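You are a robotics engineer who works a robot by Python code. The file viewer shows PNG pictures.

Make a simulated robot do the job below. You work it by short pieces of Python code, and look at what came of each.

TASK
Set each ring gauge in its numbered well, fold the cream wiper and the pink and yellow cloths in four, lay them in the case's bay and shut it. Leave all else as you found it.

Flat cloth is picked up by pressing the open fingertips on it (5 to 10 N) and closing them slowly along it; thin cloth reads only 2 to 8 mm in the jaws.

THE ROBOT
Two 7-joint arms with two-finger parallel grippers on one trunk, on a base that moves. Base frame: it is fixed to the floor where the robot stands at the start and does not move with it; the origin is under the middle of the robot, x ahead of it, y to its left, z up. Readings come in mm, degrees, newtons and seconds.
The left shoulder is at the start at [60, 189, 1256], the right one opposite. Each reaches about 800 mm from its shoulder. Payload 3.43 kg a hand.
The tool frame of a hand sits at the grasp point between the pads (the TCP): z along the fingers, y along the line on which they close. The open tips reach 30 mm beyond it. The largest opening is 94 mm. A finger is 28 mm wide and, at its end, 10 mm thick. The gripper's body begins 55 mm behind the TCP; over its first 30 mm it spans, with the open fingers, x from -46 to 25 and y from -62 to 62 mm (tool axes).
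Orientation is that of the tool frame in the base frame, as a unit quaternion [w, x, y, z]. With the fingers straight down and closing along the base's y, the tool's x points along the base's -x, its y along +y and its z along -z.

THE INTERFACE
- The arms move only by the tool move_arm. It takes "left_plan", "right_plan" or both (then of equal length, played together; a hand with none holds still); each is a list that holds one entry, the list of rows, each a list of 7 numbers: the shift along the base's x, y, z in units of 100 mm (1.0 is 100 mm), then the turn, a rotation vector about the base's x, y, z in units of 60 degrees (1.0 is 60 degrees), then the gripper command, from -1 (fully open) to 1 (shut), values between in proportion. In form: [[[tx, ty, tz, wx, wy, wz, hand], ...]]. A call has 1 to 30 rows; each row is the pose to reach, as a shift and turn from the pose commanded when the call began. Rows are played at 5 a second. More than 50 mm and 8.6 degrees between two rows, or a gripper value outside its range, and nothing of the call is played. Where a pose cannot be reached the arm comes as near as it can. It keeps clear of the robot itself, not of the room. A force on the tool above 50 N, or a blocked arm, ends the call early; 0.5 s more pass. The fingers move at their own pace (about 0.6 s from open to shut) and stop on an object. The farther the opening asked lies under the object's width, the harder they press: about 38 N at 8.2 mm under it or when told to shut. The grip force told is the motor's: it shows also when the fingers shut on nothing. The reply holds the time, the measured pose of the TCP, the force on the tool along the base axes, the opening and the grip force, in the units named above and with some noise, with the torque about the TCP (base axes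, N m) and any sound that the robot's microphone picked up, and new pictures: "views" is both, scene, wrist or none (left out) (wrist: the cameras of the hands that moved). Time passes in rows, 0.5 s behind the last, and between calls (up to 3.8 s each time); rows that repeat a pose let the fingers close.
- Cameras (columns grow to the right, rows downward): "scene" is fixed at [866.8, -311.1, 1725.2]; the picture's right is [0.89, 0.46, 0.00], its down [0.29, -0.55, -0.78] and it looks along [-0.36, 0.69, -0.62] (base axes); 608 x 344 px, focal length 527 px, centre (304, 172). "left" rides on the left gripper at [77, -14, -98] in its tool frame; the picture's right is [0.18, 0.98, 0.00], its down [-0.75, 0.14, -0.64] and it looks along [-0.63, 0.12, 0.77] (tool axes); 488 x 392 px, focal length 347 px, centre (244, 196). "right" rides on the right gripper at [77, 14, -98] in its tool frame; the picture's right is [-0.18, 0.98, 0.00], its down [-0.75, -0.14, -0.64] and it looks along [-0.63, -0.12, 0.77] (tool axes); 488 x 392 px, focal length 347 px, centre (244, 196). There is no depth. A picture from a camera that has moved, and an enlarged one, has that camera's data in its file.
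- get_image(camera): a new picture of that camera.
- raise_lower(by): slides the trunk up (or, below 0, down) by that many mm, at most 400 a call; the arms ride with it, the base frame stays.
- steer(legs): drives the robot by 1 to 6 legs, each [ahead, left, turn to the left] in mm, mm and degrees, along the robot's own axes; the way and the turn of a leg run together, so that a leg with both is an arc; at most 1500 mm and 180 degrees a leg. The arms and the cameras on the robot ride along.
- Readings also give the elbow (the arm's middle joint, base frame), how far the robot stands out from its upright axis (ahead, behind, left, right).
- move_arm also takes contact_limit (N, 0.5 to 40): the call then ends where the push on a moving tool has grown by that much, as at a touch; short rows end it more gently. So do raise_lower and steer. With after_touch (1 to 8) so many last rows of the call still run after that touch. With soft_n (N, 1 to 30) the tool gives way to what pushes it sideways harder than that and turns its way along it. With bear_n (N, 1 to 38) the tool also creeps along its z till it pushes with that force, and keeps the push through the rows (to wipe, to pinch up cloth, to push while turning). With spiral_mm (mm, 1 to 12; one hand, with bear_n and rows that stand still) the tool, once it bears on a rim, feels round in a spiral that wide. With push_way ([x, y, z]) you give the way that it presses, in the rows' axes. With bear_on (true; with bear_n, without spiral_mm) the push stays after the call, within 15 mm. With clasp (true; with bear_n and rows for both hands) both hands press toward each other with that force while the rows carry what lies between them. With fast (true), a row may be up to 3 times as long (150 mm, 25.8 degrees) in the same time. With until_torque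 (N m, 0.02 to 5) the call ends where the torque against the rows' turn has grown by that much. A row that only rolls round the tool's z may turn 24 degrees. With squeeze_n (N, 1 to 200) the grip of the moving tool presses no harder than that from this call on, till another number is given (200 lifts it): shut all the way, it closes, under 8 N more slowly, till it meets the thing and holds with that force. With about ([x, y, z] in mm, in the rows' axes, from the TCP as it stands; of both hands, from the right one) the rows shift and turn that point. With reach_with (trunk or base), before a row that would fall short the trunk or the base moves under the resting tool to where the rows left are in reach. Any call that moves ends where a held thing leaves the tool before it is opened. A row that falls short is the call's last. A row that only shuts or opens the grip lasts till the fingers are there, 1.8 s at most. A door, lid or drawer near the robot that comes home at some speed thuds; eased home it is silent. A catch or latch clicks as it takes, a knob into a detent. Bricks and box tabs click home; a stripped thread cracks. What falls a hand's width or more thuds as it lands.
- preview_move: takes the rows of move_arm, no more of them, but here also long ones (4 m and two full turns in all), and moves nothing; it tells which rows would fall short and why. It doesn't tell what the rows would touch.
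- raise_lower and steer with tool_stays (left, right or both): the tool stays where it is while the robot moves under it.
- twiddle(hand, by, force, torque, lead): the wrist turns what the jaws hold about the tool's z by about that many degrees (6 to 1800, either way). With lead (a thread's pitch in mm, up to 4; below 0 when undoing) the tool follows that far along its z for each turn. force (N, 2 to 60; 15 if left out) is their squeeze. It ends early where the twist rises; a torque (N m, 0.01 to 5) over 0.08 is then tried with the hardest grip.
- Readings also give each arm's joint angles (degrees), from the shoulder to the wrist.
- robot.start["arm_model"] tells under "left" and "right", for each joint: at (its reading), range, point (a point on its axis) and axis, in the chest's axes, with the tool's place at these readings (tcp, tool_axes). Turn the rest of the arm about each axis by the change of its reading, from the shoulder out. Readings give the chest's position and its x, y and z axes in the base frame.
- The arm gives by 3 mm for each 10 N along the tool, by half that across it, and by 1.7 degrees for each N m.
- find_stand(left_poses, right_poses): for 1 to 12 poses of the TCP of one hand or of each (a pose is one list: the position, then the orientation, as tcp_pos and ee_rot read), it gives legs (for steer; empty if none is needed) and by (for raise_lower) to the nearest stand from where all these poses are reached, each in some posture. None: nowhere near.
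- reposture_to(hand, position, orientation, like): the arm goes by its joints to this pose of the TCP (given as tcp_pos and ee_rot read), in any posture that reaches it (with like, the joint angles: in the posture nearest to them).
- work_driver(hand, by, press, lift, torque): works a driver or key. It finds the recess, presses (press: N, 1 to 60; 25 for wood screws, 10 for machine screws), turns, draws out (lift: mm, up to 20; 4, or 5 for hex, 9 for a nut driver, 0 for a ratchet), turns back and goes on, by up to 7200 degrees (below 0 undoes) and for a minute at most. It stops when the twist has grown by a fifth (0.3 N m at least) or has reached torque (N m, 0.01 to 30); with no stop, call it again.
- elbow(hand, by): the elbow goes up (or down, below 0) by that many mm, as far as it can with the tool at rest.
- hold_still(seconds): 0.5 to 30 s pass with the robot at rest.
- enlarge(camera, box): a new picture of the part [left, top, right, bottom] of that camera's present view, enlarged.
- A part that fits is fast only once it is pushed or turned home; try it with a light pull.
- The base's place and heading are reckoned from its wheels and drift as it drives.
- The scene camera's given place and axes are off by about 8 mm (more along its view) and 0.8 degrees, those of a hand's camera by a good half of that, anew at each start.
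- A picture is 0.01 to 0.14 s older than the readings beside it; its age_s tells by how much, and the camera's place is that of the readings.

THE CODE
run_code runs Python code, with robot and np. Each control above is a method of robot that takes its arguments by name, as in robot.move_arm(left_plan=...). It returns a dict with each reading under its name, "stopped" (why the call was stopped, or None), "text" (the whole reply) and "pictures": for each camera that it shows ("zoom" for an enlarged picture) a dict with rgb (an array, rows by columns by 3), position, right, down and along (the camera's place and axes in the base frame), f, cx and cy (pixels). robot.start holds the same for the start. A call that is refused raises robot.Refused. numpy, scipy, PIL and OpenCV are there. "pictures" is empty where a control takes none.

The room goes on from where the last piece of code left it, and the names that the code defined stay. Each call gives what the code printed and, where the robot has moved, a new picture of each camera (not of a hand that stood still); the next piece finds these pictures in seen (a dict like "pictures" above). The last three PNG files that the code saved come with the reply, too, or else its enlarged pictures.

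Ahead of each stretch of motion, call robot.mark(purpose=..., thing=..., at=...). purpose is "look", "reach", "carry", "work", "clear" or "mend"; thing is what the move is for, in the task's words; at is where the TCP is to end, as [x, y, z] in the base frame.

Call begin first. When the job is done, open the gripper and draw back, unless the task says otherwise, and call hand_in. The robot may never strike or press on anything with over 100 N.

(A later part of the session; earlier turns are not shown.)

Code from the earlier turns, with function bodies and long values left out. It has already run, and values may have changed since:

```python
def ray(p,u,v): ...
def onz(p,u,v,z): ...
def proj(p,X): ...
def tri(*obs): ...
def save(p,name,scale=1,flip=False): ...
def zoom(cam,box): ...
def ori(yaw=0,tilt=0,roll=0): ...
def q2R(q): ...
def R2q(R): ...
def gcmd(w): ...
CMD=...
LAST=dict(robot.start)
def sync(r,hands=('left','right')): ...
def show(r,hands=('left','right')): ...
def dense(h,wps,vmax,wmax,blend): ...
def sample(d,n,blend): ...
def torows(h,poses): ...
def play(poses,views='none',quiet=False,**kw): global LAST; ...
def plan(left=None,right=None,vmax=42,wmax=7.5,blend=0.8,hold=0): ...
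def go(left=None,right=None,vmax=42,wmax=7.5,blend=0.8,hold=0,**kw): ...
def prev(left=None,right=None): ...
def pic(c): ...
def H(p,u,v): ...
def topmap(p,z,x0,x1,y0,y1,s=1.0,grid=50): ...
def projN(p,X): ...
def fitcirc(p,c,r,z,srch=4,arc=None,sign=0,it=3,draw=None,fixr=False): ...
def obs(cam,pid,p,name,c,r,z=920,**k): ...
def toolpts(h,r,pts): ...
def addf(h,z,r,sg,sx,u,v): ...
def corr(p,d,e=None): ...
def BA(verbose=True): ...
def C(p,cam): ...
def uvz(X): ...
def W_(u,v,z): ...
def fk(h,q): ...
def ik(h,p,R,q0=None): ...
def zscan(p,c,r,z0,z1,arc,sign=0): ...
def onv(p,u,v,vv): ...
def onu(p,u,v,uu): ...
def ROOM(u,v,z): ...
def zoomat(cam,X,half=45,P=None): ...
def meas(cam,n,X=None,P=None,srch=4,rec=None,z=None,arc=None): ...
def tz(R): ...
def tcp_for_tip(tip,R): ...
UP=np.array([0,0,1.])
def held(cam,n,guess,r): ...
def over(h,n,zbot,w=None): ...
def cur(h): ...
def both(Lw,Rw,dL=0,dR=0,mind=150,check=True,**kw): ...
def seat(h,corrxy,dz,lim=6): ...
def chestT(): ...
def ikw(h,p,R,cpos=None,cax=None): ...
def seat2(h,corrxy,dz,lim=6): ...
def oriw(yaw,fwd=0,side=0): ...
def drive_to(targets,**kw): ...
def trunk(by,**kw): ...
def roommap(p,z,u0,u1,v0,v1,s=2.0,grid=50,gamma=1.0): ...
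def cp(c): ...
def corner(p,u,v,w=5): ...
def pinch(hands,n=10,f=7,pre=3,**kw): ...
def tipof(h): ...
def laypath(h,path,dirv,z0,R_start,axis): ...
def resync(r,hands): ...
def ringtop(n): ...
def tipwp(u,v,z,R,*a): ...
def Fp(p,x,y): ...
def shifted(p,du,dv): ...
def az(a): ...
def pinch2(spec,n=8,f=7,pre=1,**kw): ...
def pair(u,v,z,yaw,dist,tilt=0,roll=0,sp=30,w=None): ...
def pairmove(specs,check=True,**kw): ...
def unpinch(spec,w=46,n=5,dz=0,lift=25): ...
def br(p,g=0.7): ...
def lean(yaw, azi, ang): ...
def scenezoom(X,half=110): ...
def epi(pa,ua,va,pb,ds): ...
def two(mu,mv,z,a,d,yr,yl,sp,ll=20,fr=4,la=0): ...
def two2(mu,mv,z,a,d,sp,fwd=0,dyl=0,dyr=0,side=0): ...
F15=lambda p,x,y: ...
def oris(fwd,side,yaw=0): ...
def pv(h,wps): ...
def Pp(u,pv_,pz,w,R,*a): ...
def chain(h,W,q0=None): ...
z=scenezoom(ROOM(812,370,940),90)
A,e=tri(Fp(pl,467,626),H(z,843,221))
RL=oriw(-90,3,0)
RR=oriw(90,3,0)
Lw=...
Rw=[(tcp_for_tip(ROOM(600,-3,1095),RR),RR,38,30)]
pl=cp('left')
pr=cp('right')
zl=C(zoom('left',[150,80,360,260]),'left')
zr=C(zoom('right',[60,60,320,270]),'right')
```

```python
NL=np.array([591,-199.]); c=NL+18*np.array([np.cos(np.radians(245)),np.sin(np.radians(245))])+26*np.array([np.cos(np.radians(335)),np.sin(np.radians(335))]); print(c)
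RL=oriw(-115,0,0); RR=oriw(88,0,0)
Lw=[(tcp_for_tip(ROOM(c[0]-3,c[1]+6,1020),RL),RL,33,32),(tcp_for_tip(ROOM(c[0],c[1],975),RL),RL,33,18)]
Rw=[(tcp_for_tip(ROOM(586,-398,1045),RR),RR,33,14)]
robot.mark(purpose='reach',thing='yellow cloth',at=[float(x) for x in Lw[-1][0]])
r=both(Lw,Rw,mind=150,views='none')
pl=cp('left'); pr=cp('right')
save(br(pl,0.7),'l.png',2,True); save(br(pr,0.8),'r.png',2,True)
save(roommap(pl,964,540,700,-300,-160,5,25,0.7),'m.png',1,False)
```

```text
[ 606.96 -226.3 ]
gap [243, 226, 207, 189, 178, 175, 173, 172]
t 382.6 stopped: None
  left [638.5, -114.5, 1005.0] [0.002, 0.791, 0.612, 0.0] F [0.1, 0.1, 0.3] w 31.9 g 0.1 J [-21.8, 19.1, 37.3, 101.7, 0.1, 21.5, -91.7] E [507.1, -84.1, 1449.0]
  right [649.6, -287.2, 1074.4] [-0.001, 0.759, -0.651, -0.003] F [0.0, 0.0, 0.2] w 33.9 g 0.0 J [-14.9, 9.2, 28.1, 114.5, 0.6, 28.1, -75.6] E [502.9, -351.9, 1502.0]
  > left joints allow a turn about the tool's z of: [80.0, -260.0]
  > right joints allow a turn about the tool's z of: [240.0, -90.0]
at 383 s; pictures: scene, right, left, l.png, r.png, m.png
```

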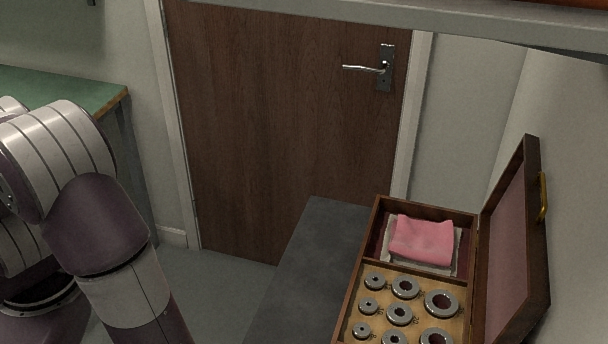

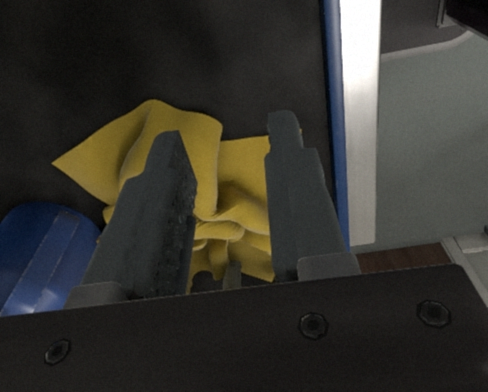

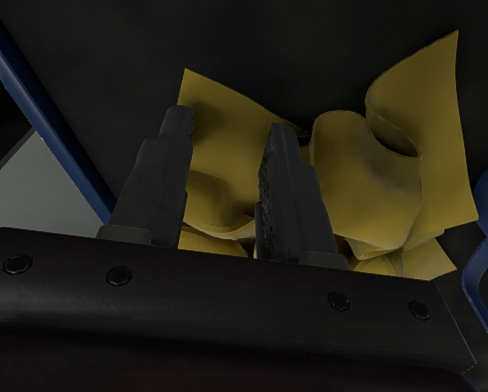

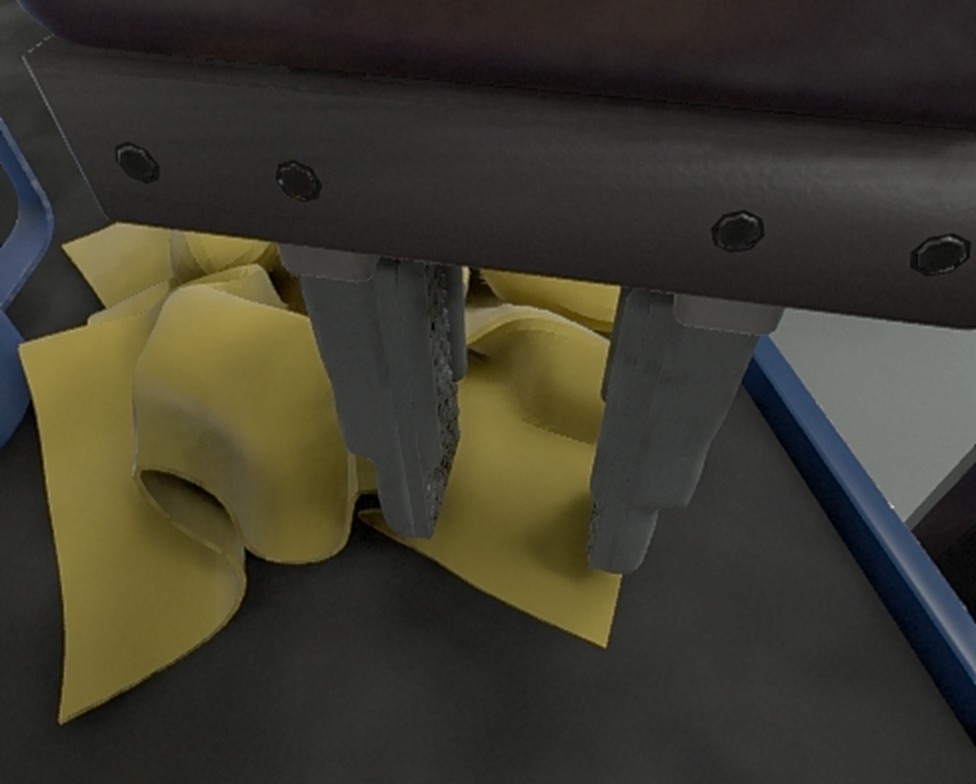

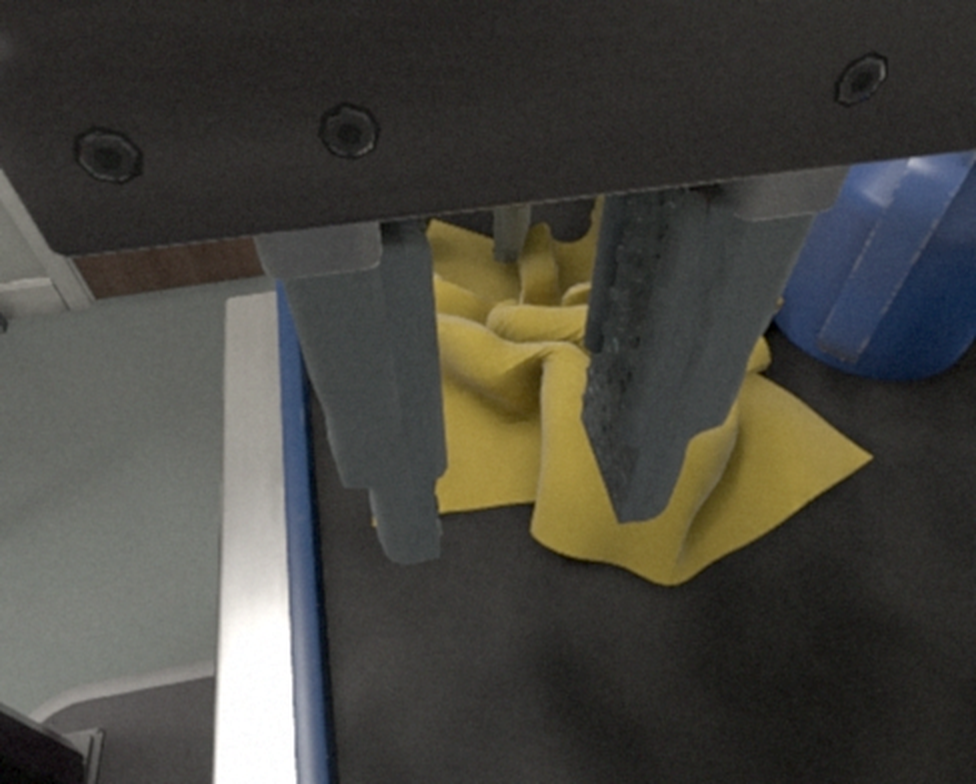

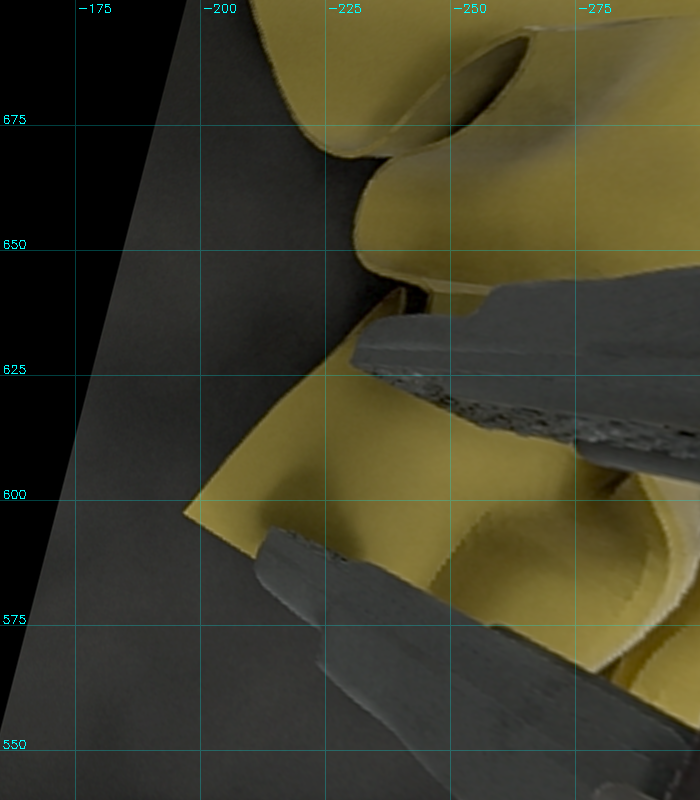

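```python
r=play({'left':[(tcp_for_tip(ROOM(612,-227.5,973),RL),RL,37),(tcp_for_tip(ROOM(613,-228,969),RL),RL,37)]},quiet=True)
robot.mark(purpose='work',thing='yellow cloth',at=[float(x) for x in ROOM(620,-231,994)])
r=pinch2({'left':az(335)*0.4},n=9,f=7,pre=2,squeeze_n=14)
print(uvz(np.array(r['left_tcp_pos'])))
z=zoom('left',[150,65,330,210])
save(br(z,0.6),'z.png',2,True)
```

```text
t 387.2 stopped: None
  left [651.9, -116.4, 993.8] [0.001, 0.791, 0.612, 0.001] F [-1.6, 0.3, 7.6] w 0.0 g 10.2 J [-21.6, 22.9, 36.9, 98.1, 0.0, 21.9, -91.8] E [520.0, -85.9, 1437.2]
  > left joints allow a turn about the tool's z of: [80.0, -260.0]
[ 619.77 -233.25  993.8 ]
at 387 s; pictures: scene, left, z.png
```

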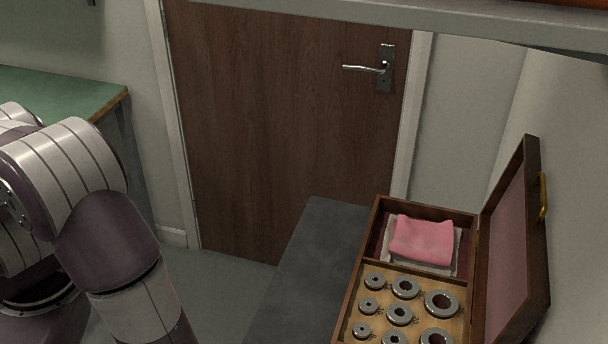

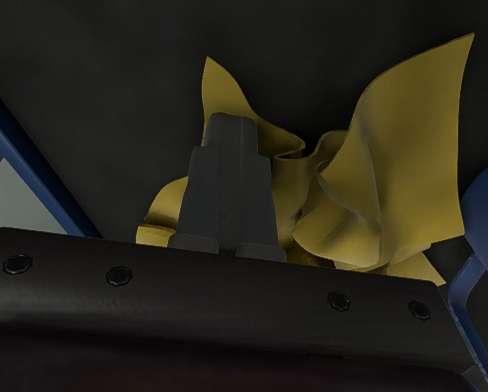

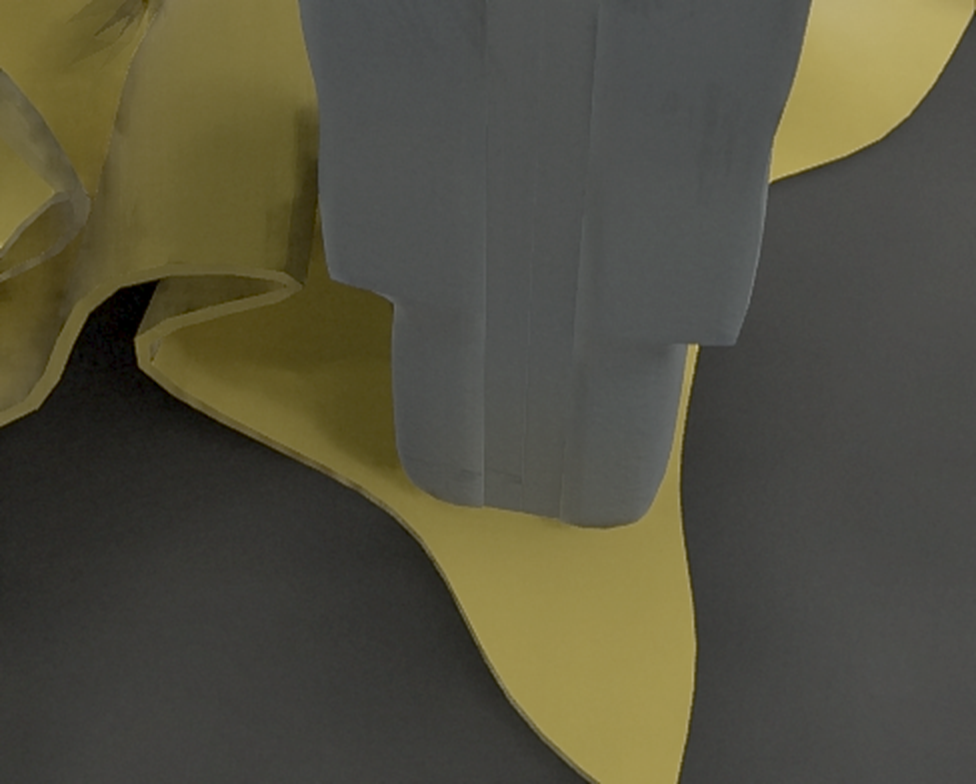

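```python
pl=cp('left'); pr=cp('right')
save(br(pl,0.7),'l.png',2,True); save(br(pr,0.8),'r.png',2,True)
save(roommap(pl,964,540,730,-330,-160,4.5,25,0.7),'m.png',1,False)
```

```text
at 387 s; pictures: l.png, r.png, m.png
```

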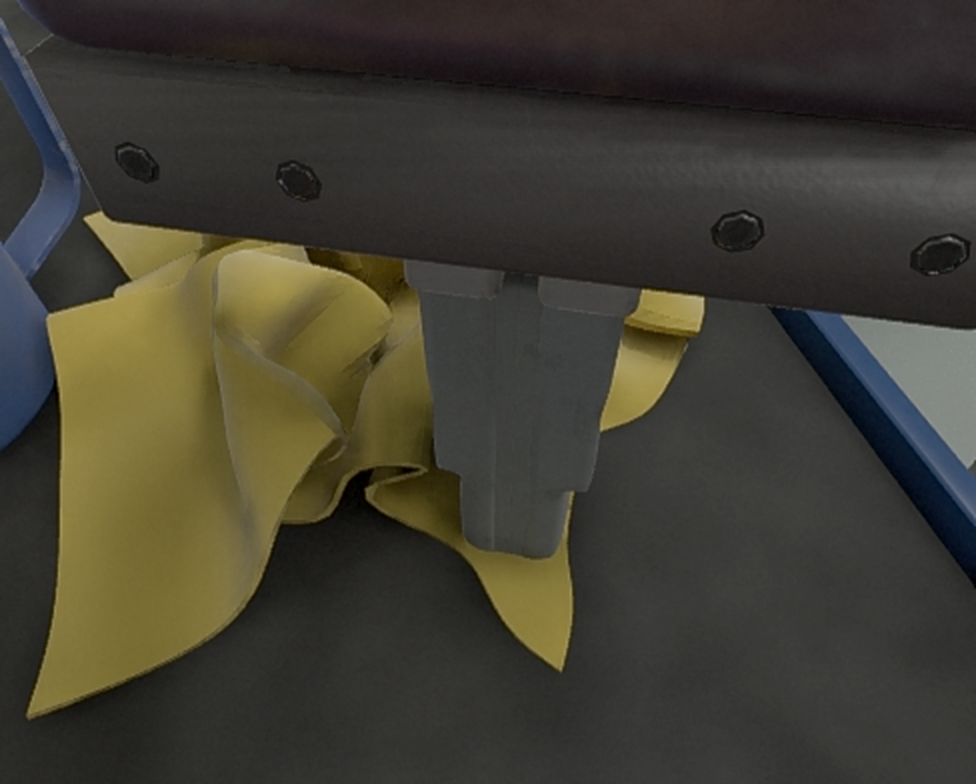

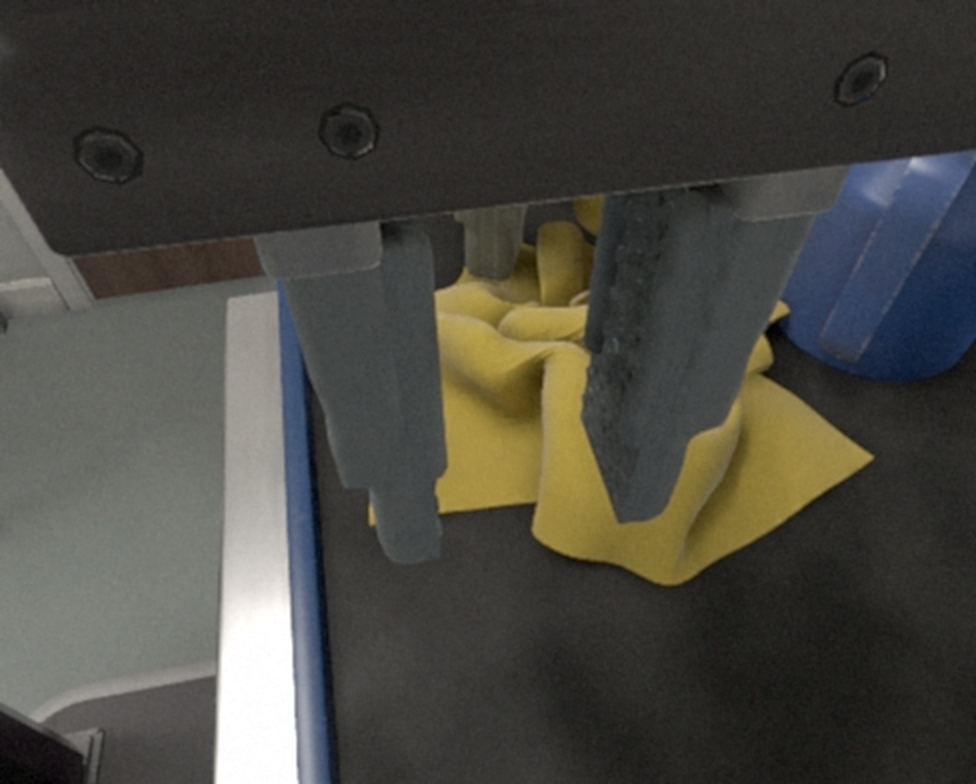

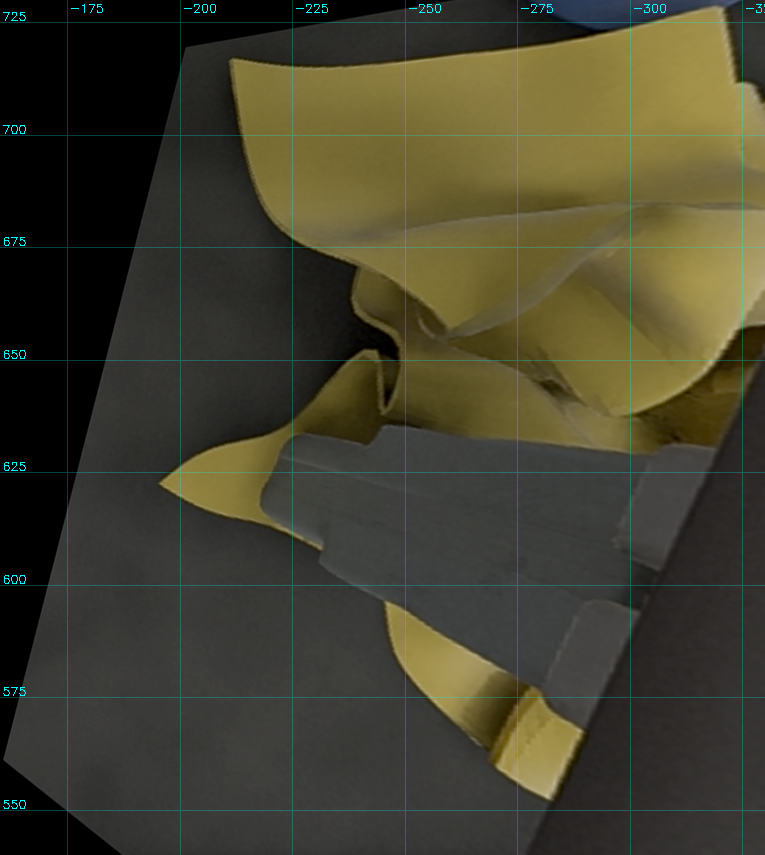

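```python
p,R,_=cur('left')
d=az(158)
robot.mark(purpose='mend',thing='yellow cloth',at=[float(x) for x in p+d*48])
r=play({'left':[(p+d*48*(i+1)/6,R,0) for i in range(6)]},bear_n=6)
p,R,_=cur('left')
r=play({'left':[(p+UP*8,R,0),(p+UP*16+az(335)*10,R,24),(p+UP*16+az(335)*20,R,42)]}); resync(r,['left'])
print(uvz(tipof('left')))
pl=cp('left'); pr=cp('right')
save(br(pl,0.7),'l.png',2,True); save(br(pr,0.8),'r.png',2,True)
save(roommap(pl,964,540,730,-330,-160,4.5,25,0.7),'m.png',1,False)
```

```text
t 388.8 stopped: None
  left [606.0, -106.7, 993.3] [0.003, 0.791, 0.611, 0.002] F [1.3, -0.3, 5.0] w 0.0 g 9.8 J [-21.8, 16.1, 41.0, 107.3, 0.0, 15.2, -91.6] E [500.0, -82.2, 1450.1]
  > left joints allow a turn about the tool's z of: [80.0, -260.0]
t 390.0 stopped: None
  left [624.6, -111.2, 1007.8] [0.001, 0.791, 0.612, 0.001] F [-0.1, 0.1, 0.2] w 41.8 g 0.1 J [-21.9, 16.7, 38.2, 104.8, 0.0, 20.0, -91.6] E [499.0, -82.0, 1455.1]
  > left joints allow a turn about the tool's z of: [80.0, -260.0]
[ 594.07 -223.27  977.8 ]
at 390 s; pictures: scene, left, l.png, r.png, m.png
```

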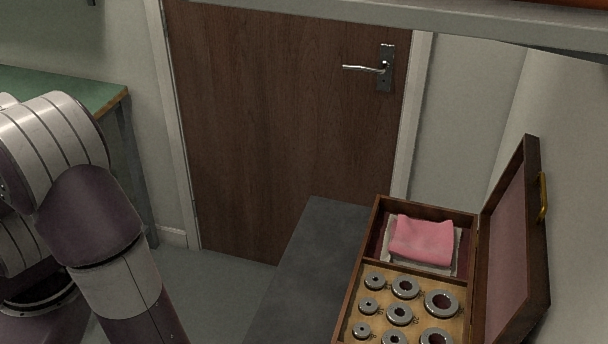

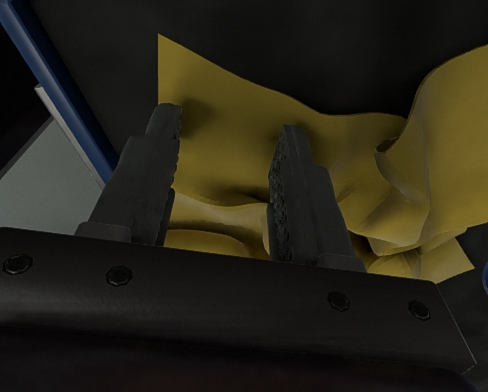

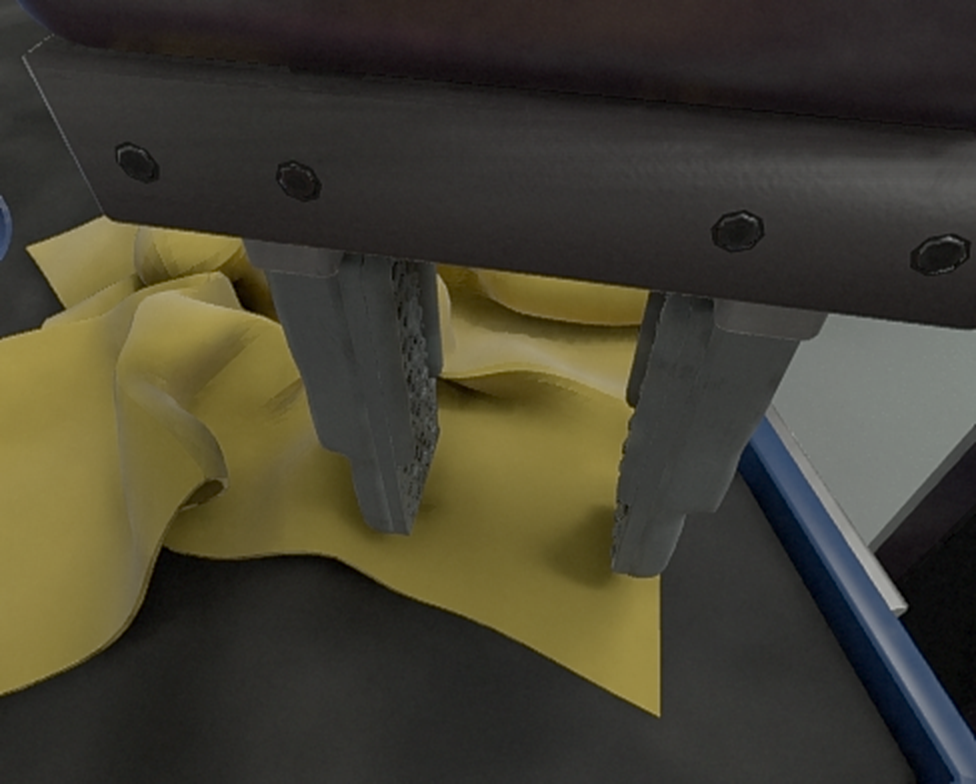

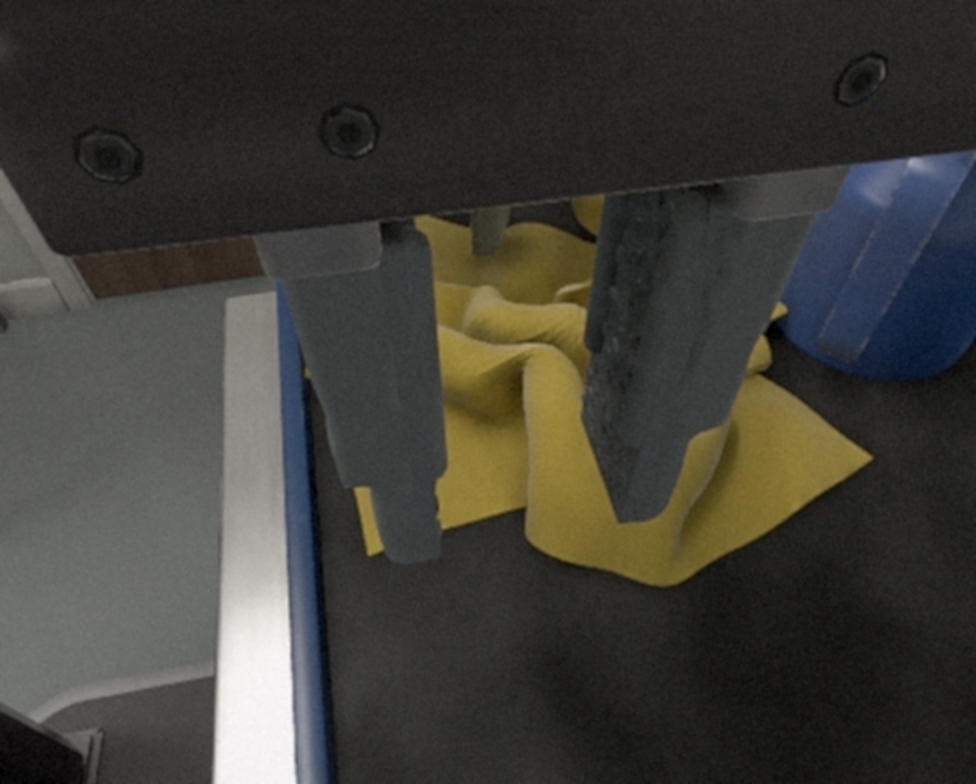

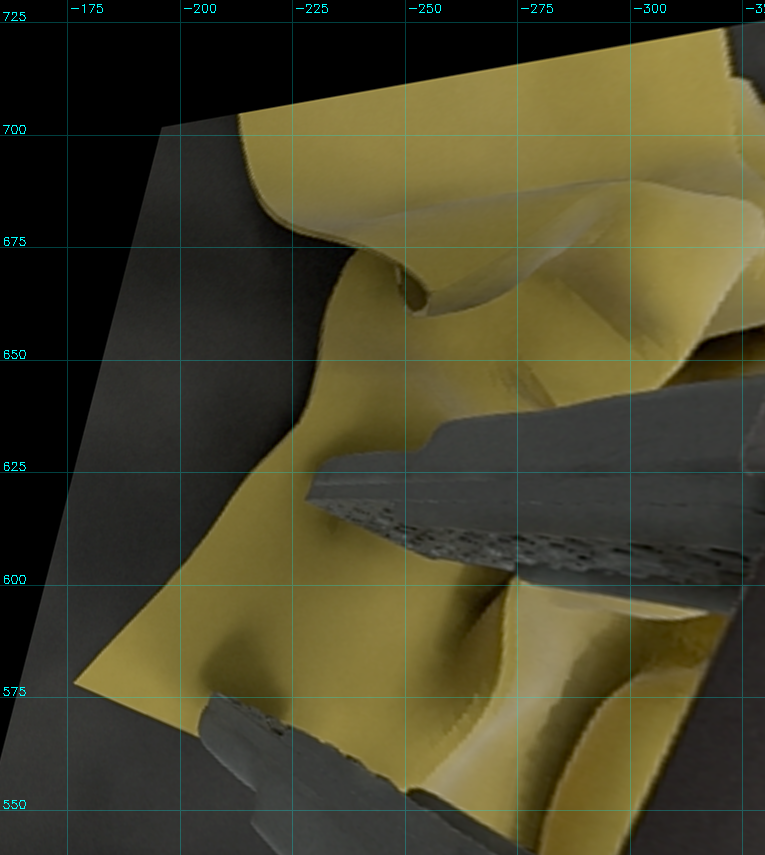

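```python
RL=oriw(-128,0,0)
robot.mark(purpose='reach',thing='yellow cloth',at=[float(x) for x in ROOM(594,-215,996)])
r=play({'left':[(tcp_for_tip(ROOM(594,-218,975),oriw(-122,0,0)),oriw(-122,0,0),40),(tcp_for_tip(ROOM(594,-214.5,968),RL),RL,40)]},quiet=True)
p,R,w=cur('left')
robot.mark(purpose='work',thing='yellow cloth',at=[float(x) for x in ROOM(594,-215,993)])
r=play({'left':[(p,R,40)]*3},bear_n=8)
if r['left_ft_force'][2]>5:
    CMD['left']['w']=40
    r=pinch2({'left':az(322)*0.0},n=10,f=8,pre=1,squeeze_n=14)
print(uvz(np.array(r['left_tcp_pos'])))
z=zoom('left',[150,45,330,190])
save(br(z,0.6),'z.png',2,True)
```

```text
t 392.1 stopped: None
  left [623.9, -103.4, 993.1] [-0.001, 0.854, 0.52, 0.002] F [-0.1, -0.3, 8.0] w 37.8 g 1.2 J [-20.6, 18.7, 39.4, 104.0, -0.6, 17.9, -104.9] E [508.1, -79.8, 1446.0]
  > left joints allow a turn about the tool's z of: [60.0, -270.0]
t 397.1 stopped: None
  left [623.7, -103.4, 993.1] [-0.001, 0.854, 0.52, 0.0] F [-0.7, 0.0, 10.7] w 2.6 g 15.7 J [-20.5, 18.9, 39.1, 104.0, -0.4, 18.0, -105.2] E [509.2, -80.1, 1444.7]
  > left joints allow a turn about the tool's z of: [60.0, -270.0]
[ 594.41 -215.33  993.1 ]
at 397 s; pictures: scene, left, z.png
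```

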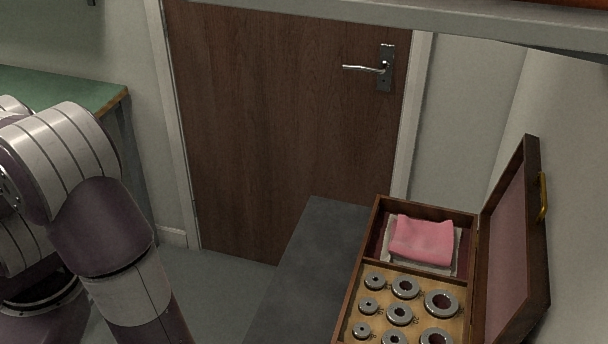

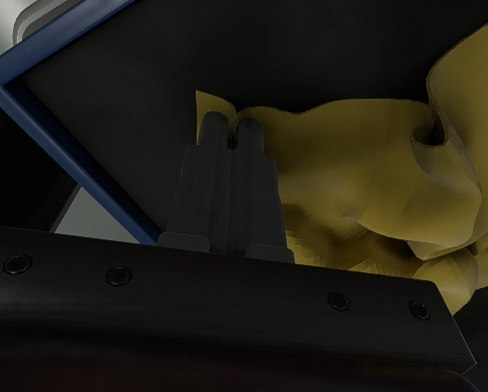

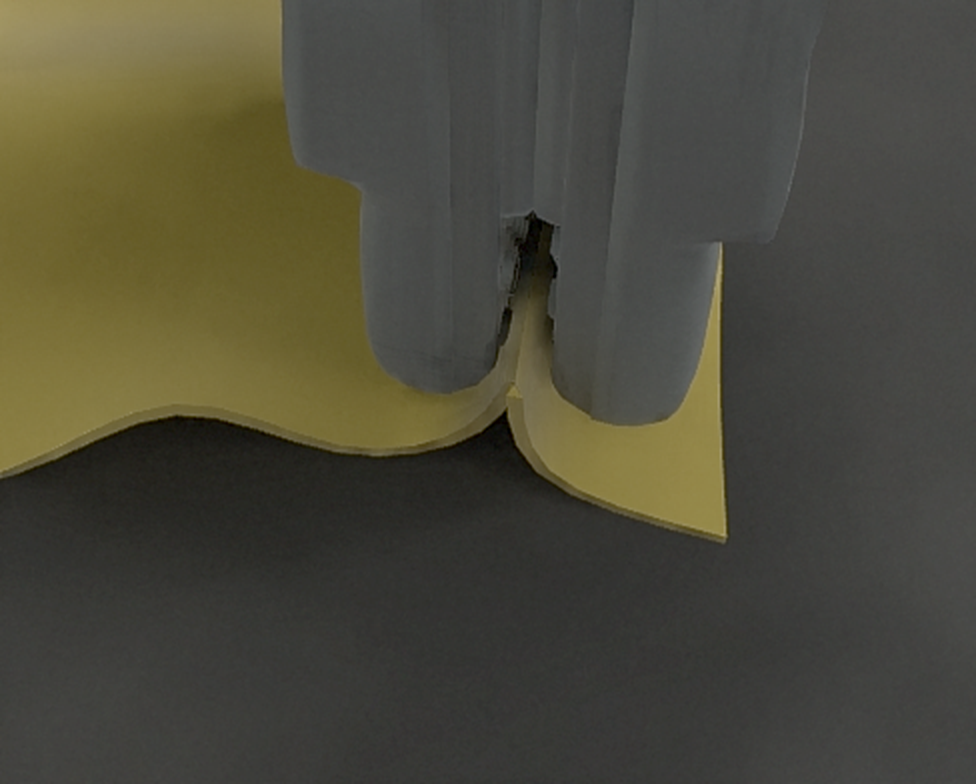

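```python
Lw=[tipwp(592,-208,976,oriw(-124,0,0),12),tipwp(585,-158,992,oriw(-100,0,0),18)]
RR=oriw(92,0,0)
Rw=[(tcp_for_tip(ROOM(588,-385,1025),RR),RR,52,8)]
robot.mark(purpose='work',thing='yellow cloth',at=[float(x) for x in Lw[-1][0]])
r=both(Lw,Rw,mind=150,views='none'); resync(r,['left'])
pl=cp('left'); pr=cp('right')
save(br(pl,0.7),'l.png',2,True); save(br(pr,0.8),'r.png',2,True)
save(roommap(pr,964,520,730,-420,-230,4.2,25,0.7),'m.png',1,False)
```

```text
gap [183, 187, 196, 208, 221, 227]
t 398.9 stopped: None
  left [603.5, -47.5, 1019.1] [0.0, 0.704, 0.71, -0.001] F [0.1, 0.0, 0.2] w 2.6 g 15.7 J [-10.6, 11.2, 39.2, 111.2, 0.2, 18.5, -87.9] E [484.1, -43.9, 1471.1]
  right [649.2, -273.5, 1054.8] [-0.002, 0.779, -0.627, -0.002] F [-0.4, 0.3, 0.2] w 52.8 g 0.1 J [-17.1, 12.3, 29.6, 112.8, 0.7, 25.1, -77.1] E [516.0, -339.0, 1490.1]
  > left joints allow a turn about the tool's z of: [80.0, -260.0]
  > right joints allow a turn about the tool's z of: [250.0, -90.0]
at 399 s; pictures: scene, right, left, l.png, r.png, m.png
```

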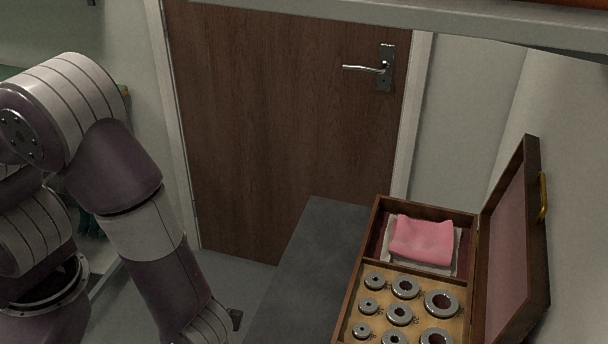

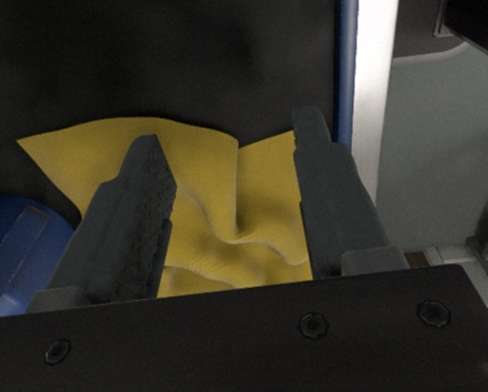

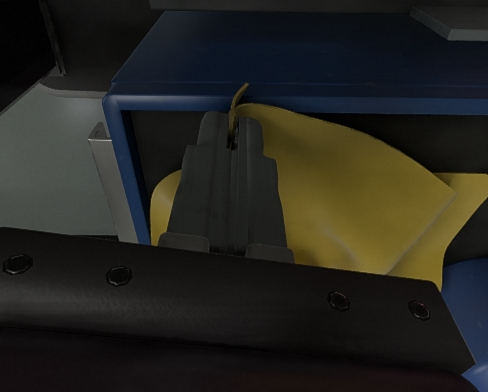

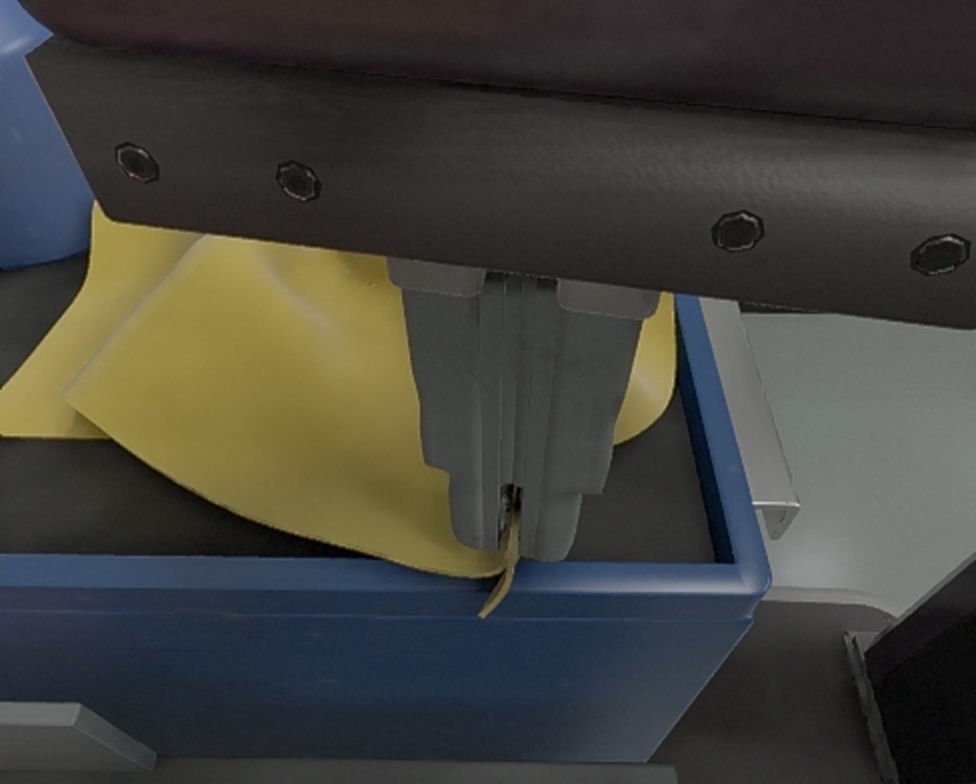

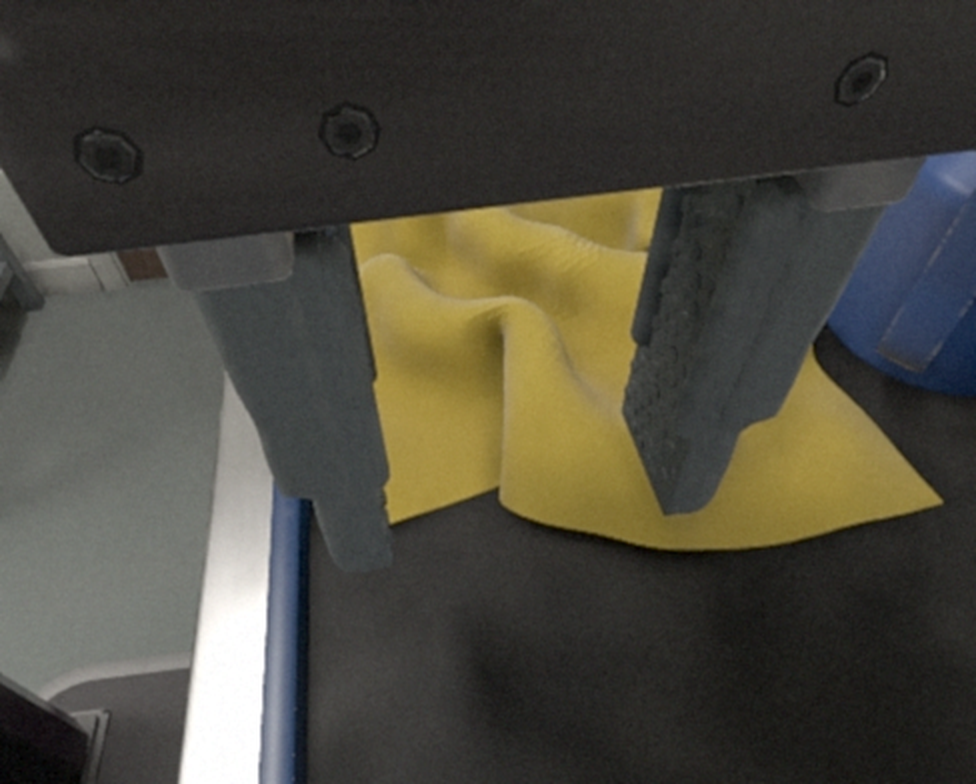

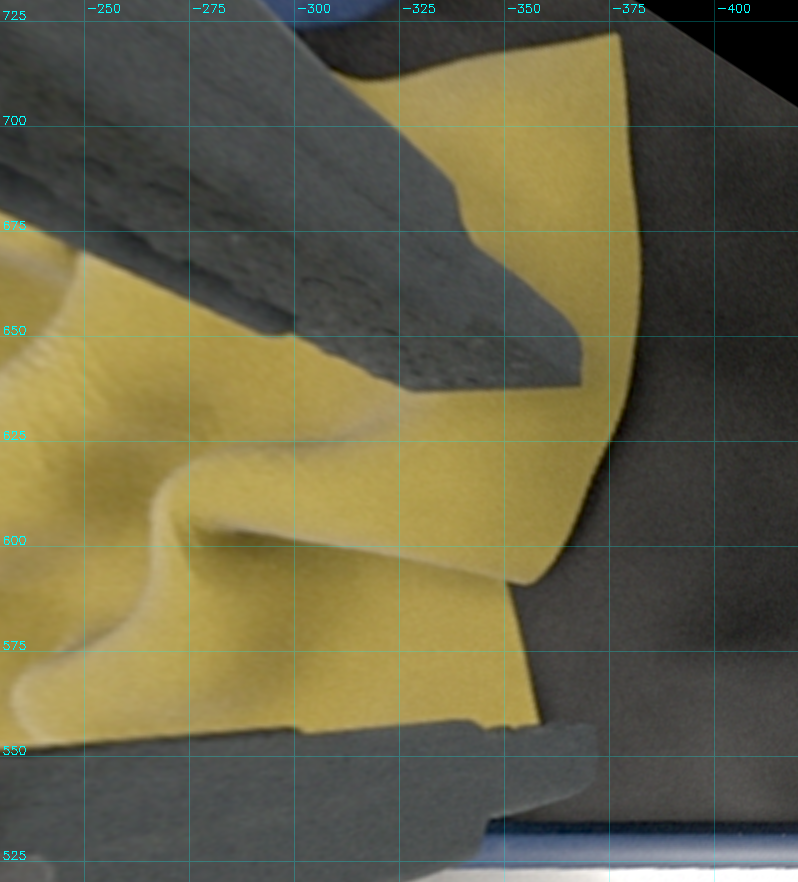

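```python
RR=oriw(102,0,0)
Rw=[(tcp_for_tip(ROOM(572,-345,1000),RR),RR,14,20),(tcp_for_tip(ROOM(570,-337,982),RR),RR,14,14)]
robot.mark(purpose='reach',thing='yellow cloth',at=[float(x) for x in ROOM(582,-334,994)])
r=go(right=Rw)
pr=cp('right')
save(br(pr,0.8),'r.png',2,True)
save(roommap(pr,964,520,660,-400,-270,6,10,0.7),'m.png',1,False)
```

```text
t 400.7 stopped: None
  right [622.7, -230.0, 1012.0] [-0.001, 0.832, -0.555, 0.0] F [-0.2, -0.3, 0.2] w 28.8 g 0.2 J [-26.6, 18.0, 33.3, 110.5, 0.0, 18.1, -77.1] E [524.9, -299.0, 1463.8]
  > right joints allow a turn about the tool's z of: [250.0, -90.0]
at 401 s; pictures: scene, right, r.png, m.png
```

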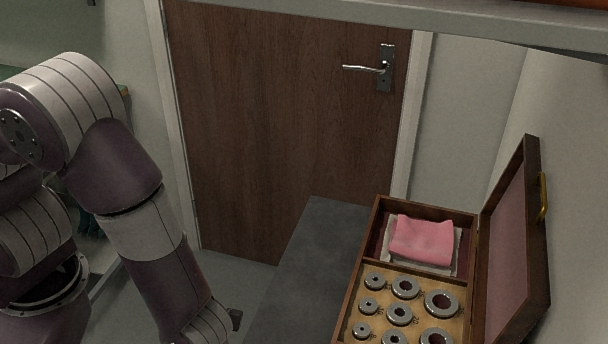

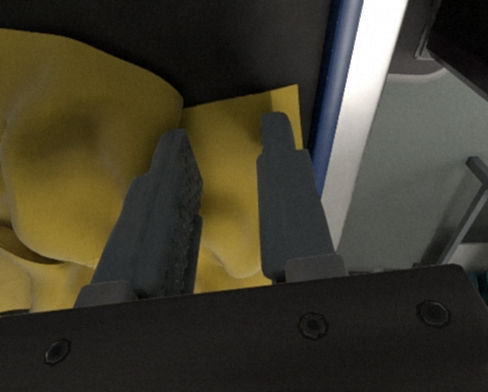

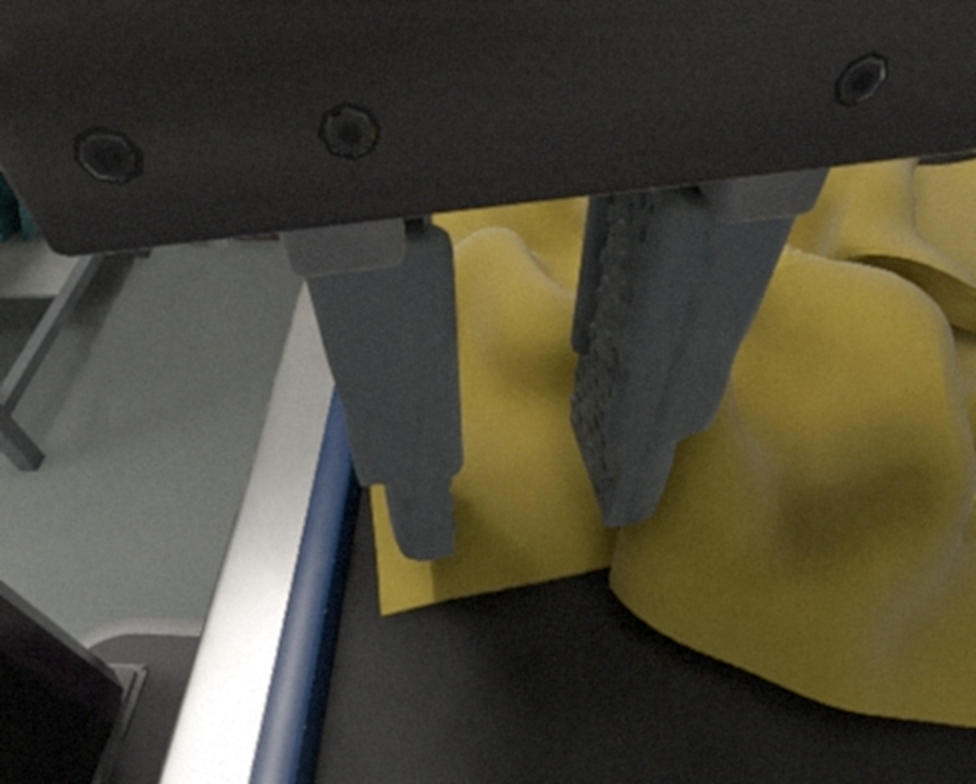

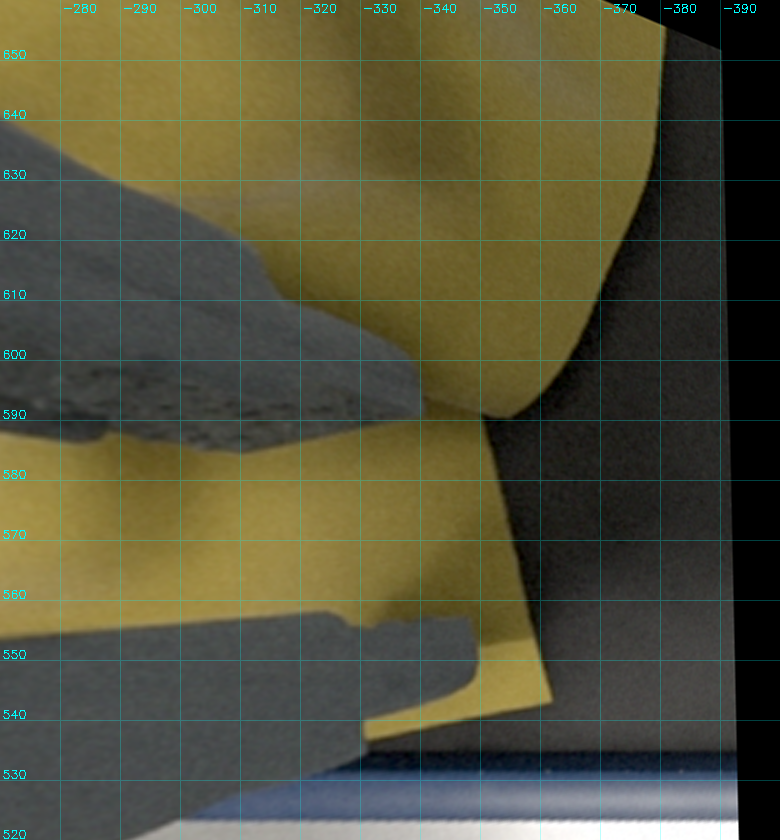

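```python
RR=oriw(103,0,0)
def sa(s,a,z): return ROOM(543,-362,z)+s*az(13.5)+a*az(103.5)
r=play({'right':[(tcp_for_tip(sa(27,20,974),RR),RR,24),(tcp_for_tip(sa(27,20,967),RR),RR,24),(tcp_for_tip(sa(27,20,966.5),RR),RR,24),(tcp_for_tip(sa(30.5,20,966.5),RR),RR,31),(tcp_for_tip(sa(34,20,966.5),RR),RR,38)]},squeeze_n=200)
p,R,w=cur('right')
robot.mark(purpose='work',thing='yellow cloth',at=[float(x) for x in sa(34,20,993)])
r=play({'right':[(p,R,38)]*3},bear_n=8)
pr=cp('right'); save(br(pr,0.8),'r.png',2,True)
```

```text
t 402.7 stopped: None
  right [623.0, -226.9, 996.1] [0.001, 0.837, -0.548, -0.001] F [-0.2, 0.0, 0.0] w 37.8 g 0.1 J [-27.1, 20.6, 34.3, 108.8, -0.1, 16.2, -77.6] E [532.9, -291.0, 1452.1]
  > right joints allow a turn about the tool's z of: [250.0, -90.0]
t 403.4 stopped: None
  right [622.8, -226.9, 993.5] [0.0, 0.836, -0.548, 0.001] F [-0.9, -0.7, 10.5] w 37.8 g 0.0 J [-27.0, 21.1, 34.6, 108.6, -0.3, 15.6, -77.4] E [535.2, -290.1, 1450.0]
  > right joints allow a turn about the tool's z of: [250.0, -90.0]
at 403 s; pictures: scene, right, r.png
```

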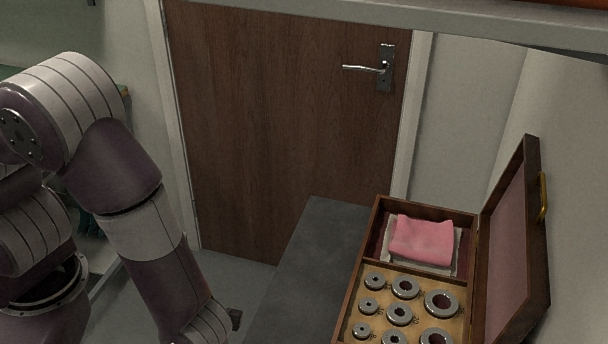

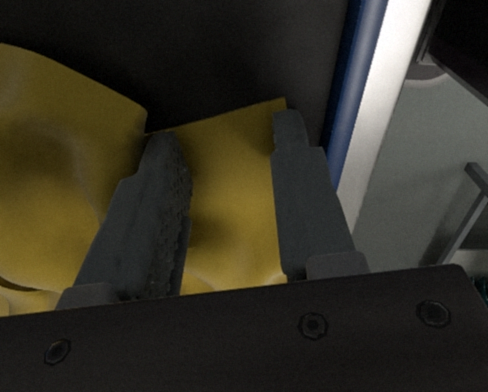

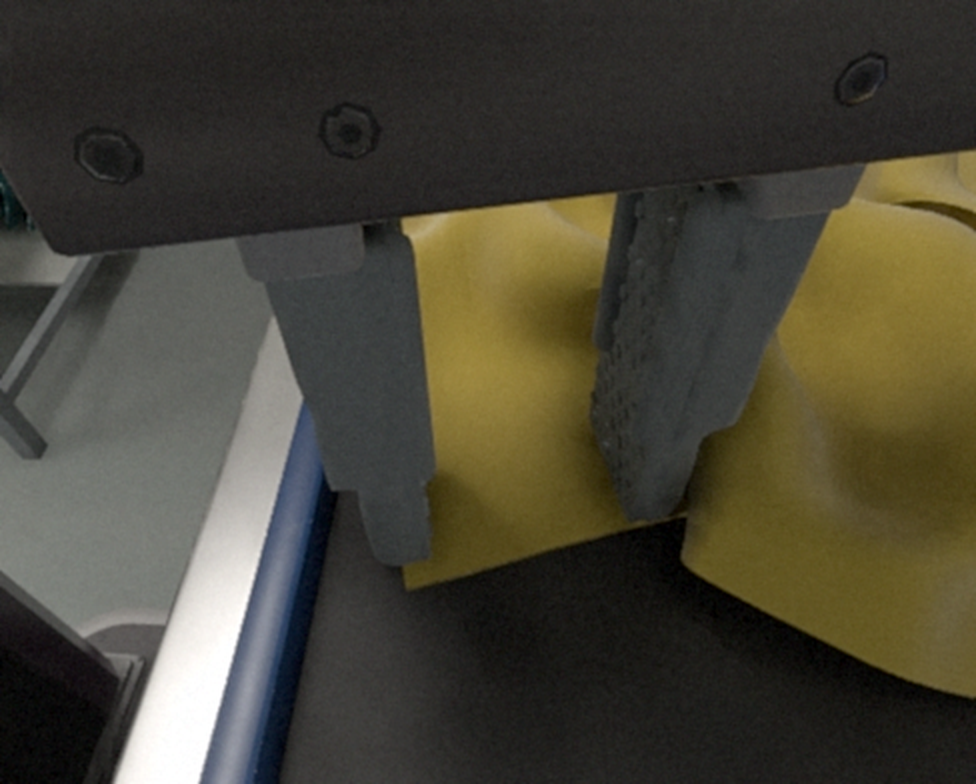

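```python
CMD['right']['w']=38
r=pinch2({'right':az(13.5)*0.0},n=10,f=8,pre=0,squeeze_n=14)
print(uvz(np.array(r['right_tcp_pos'])))
z=zoom('right',[140,60,320,205])
save(br(z,0.6),'z.png',2,True)
```

```text
t 406.4 stopped: None
  right [623.6, -226.8, 993.8] [-0.003, 0.836, -0.549, 0.001] F [0.2, 0.1, 7.6] w 2.4 g 12.9 J [-27.0, 20.9, 34.6, 108.8, -0.1, 15.3, -77.6] E [535.1, -291.0, 1450.1]
  > right joints allow a turn about the tool's z of: [250.0, -90.0]
[ 571.83 -336.64  993.8 ]
at 406 s; pictures: scene, right, z.png
```

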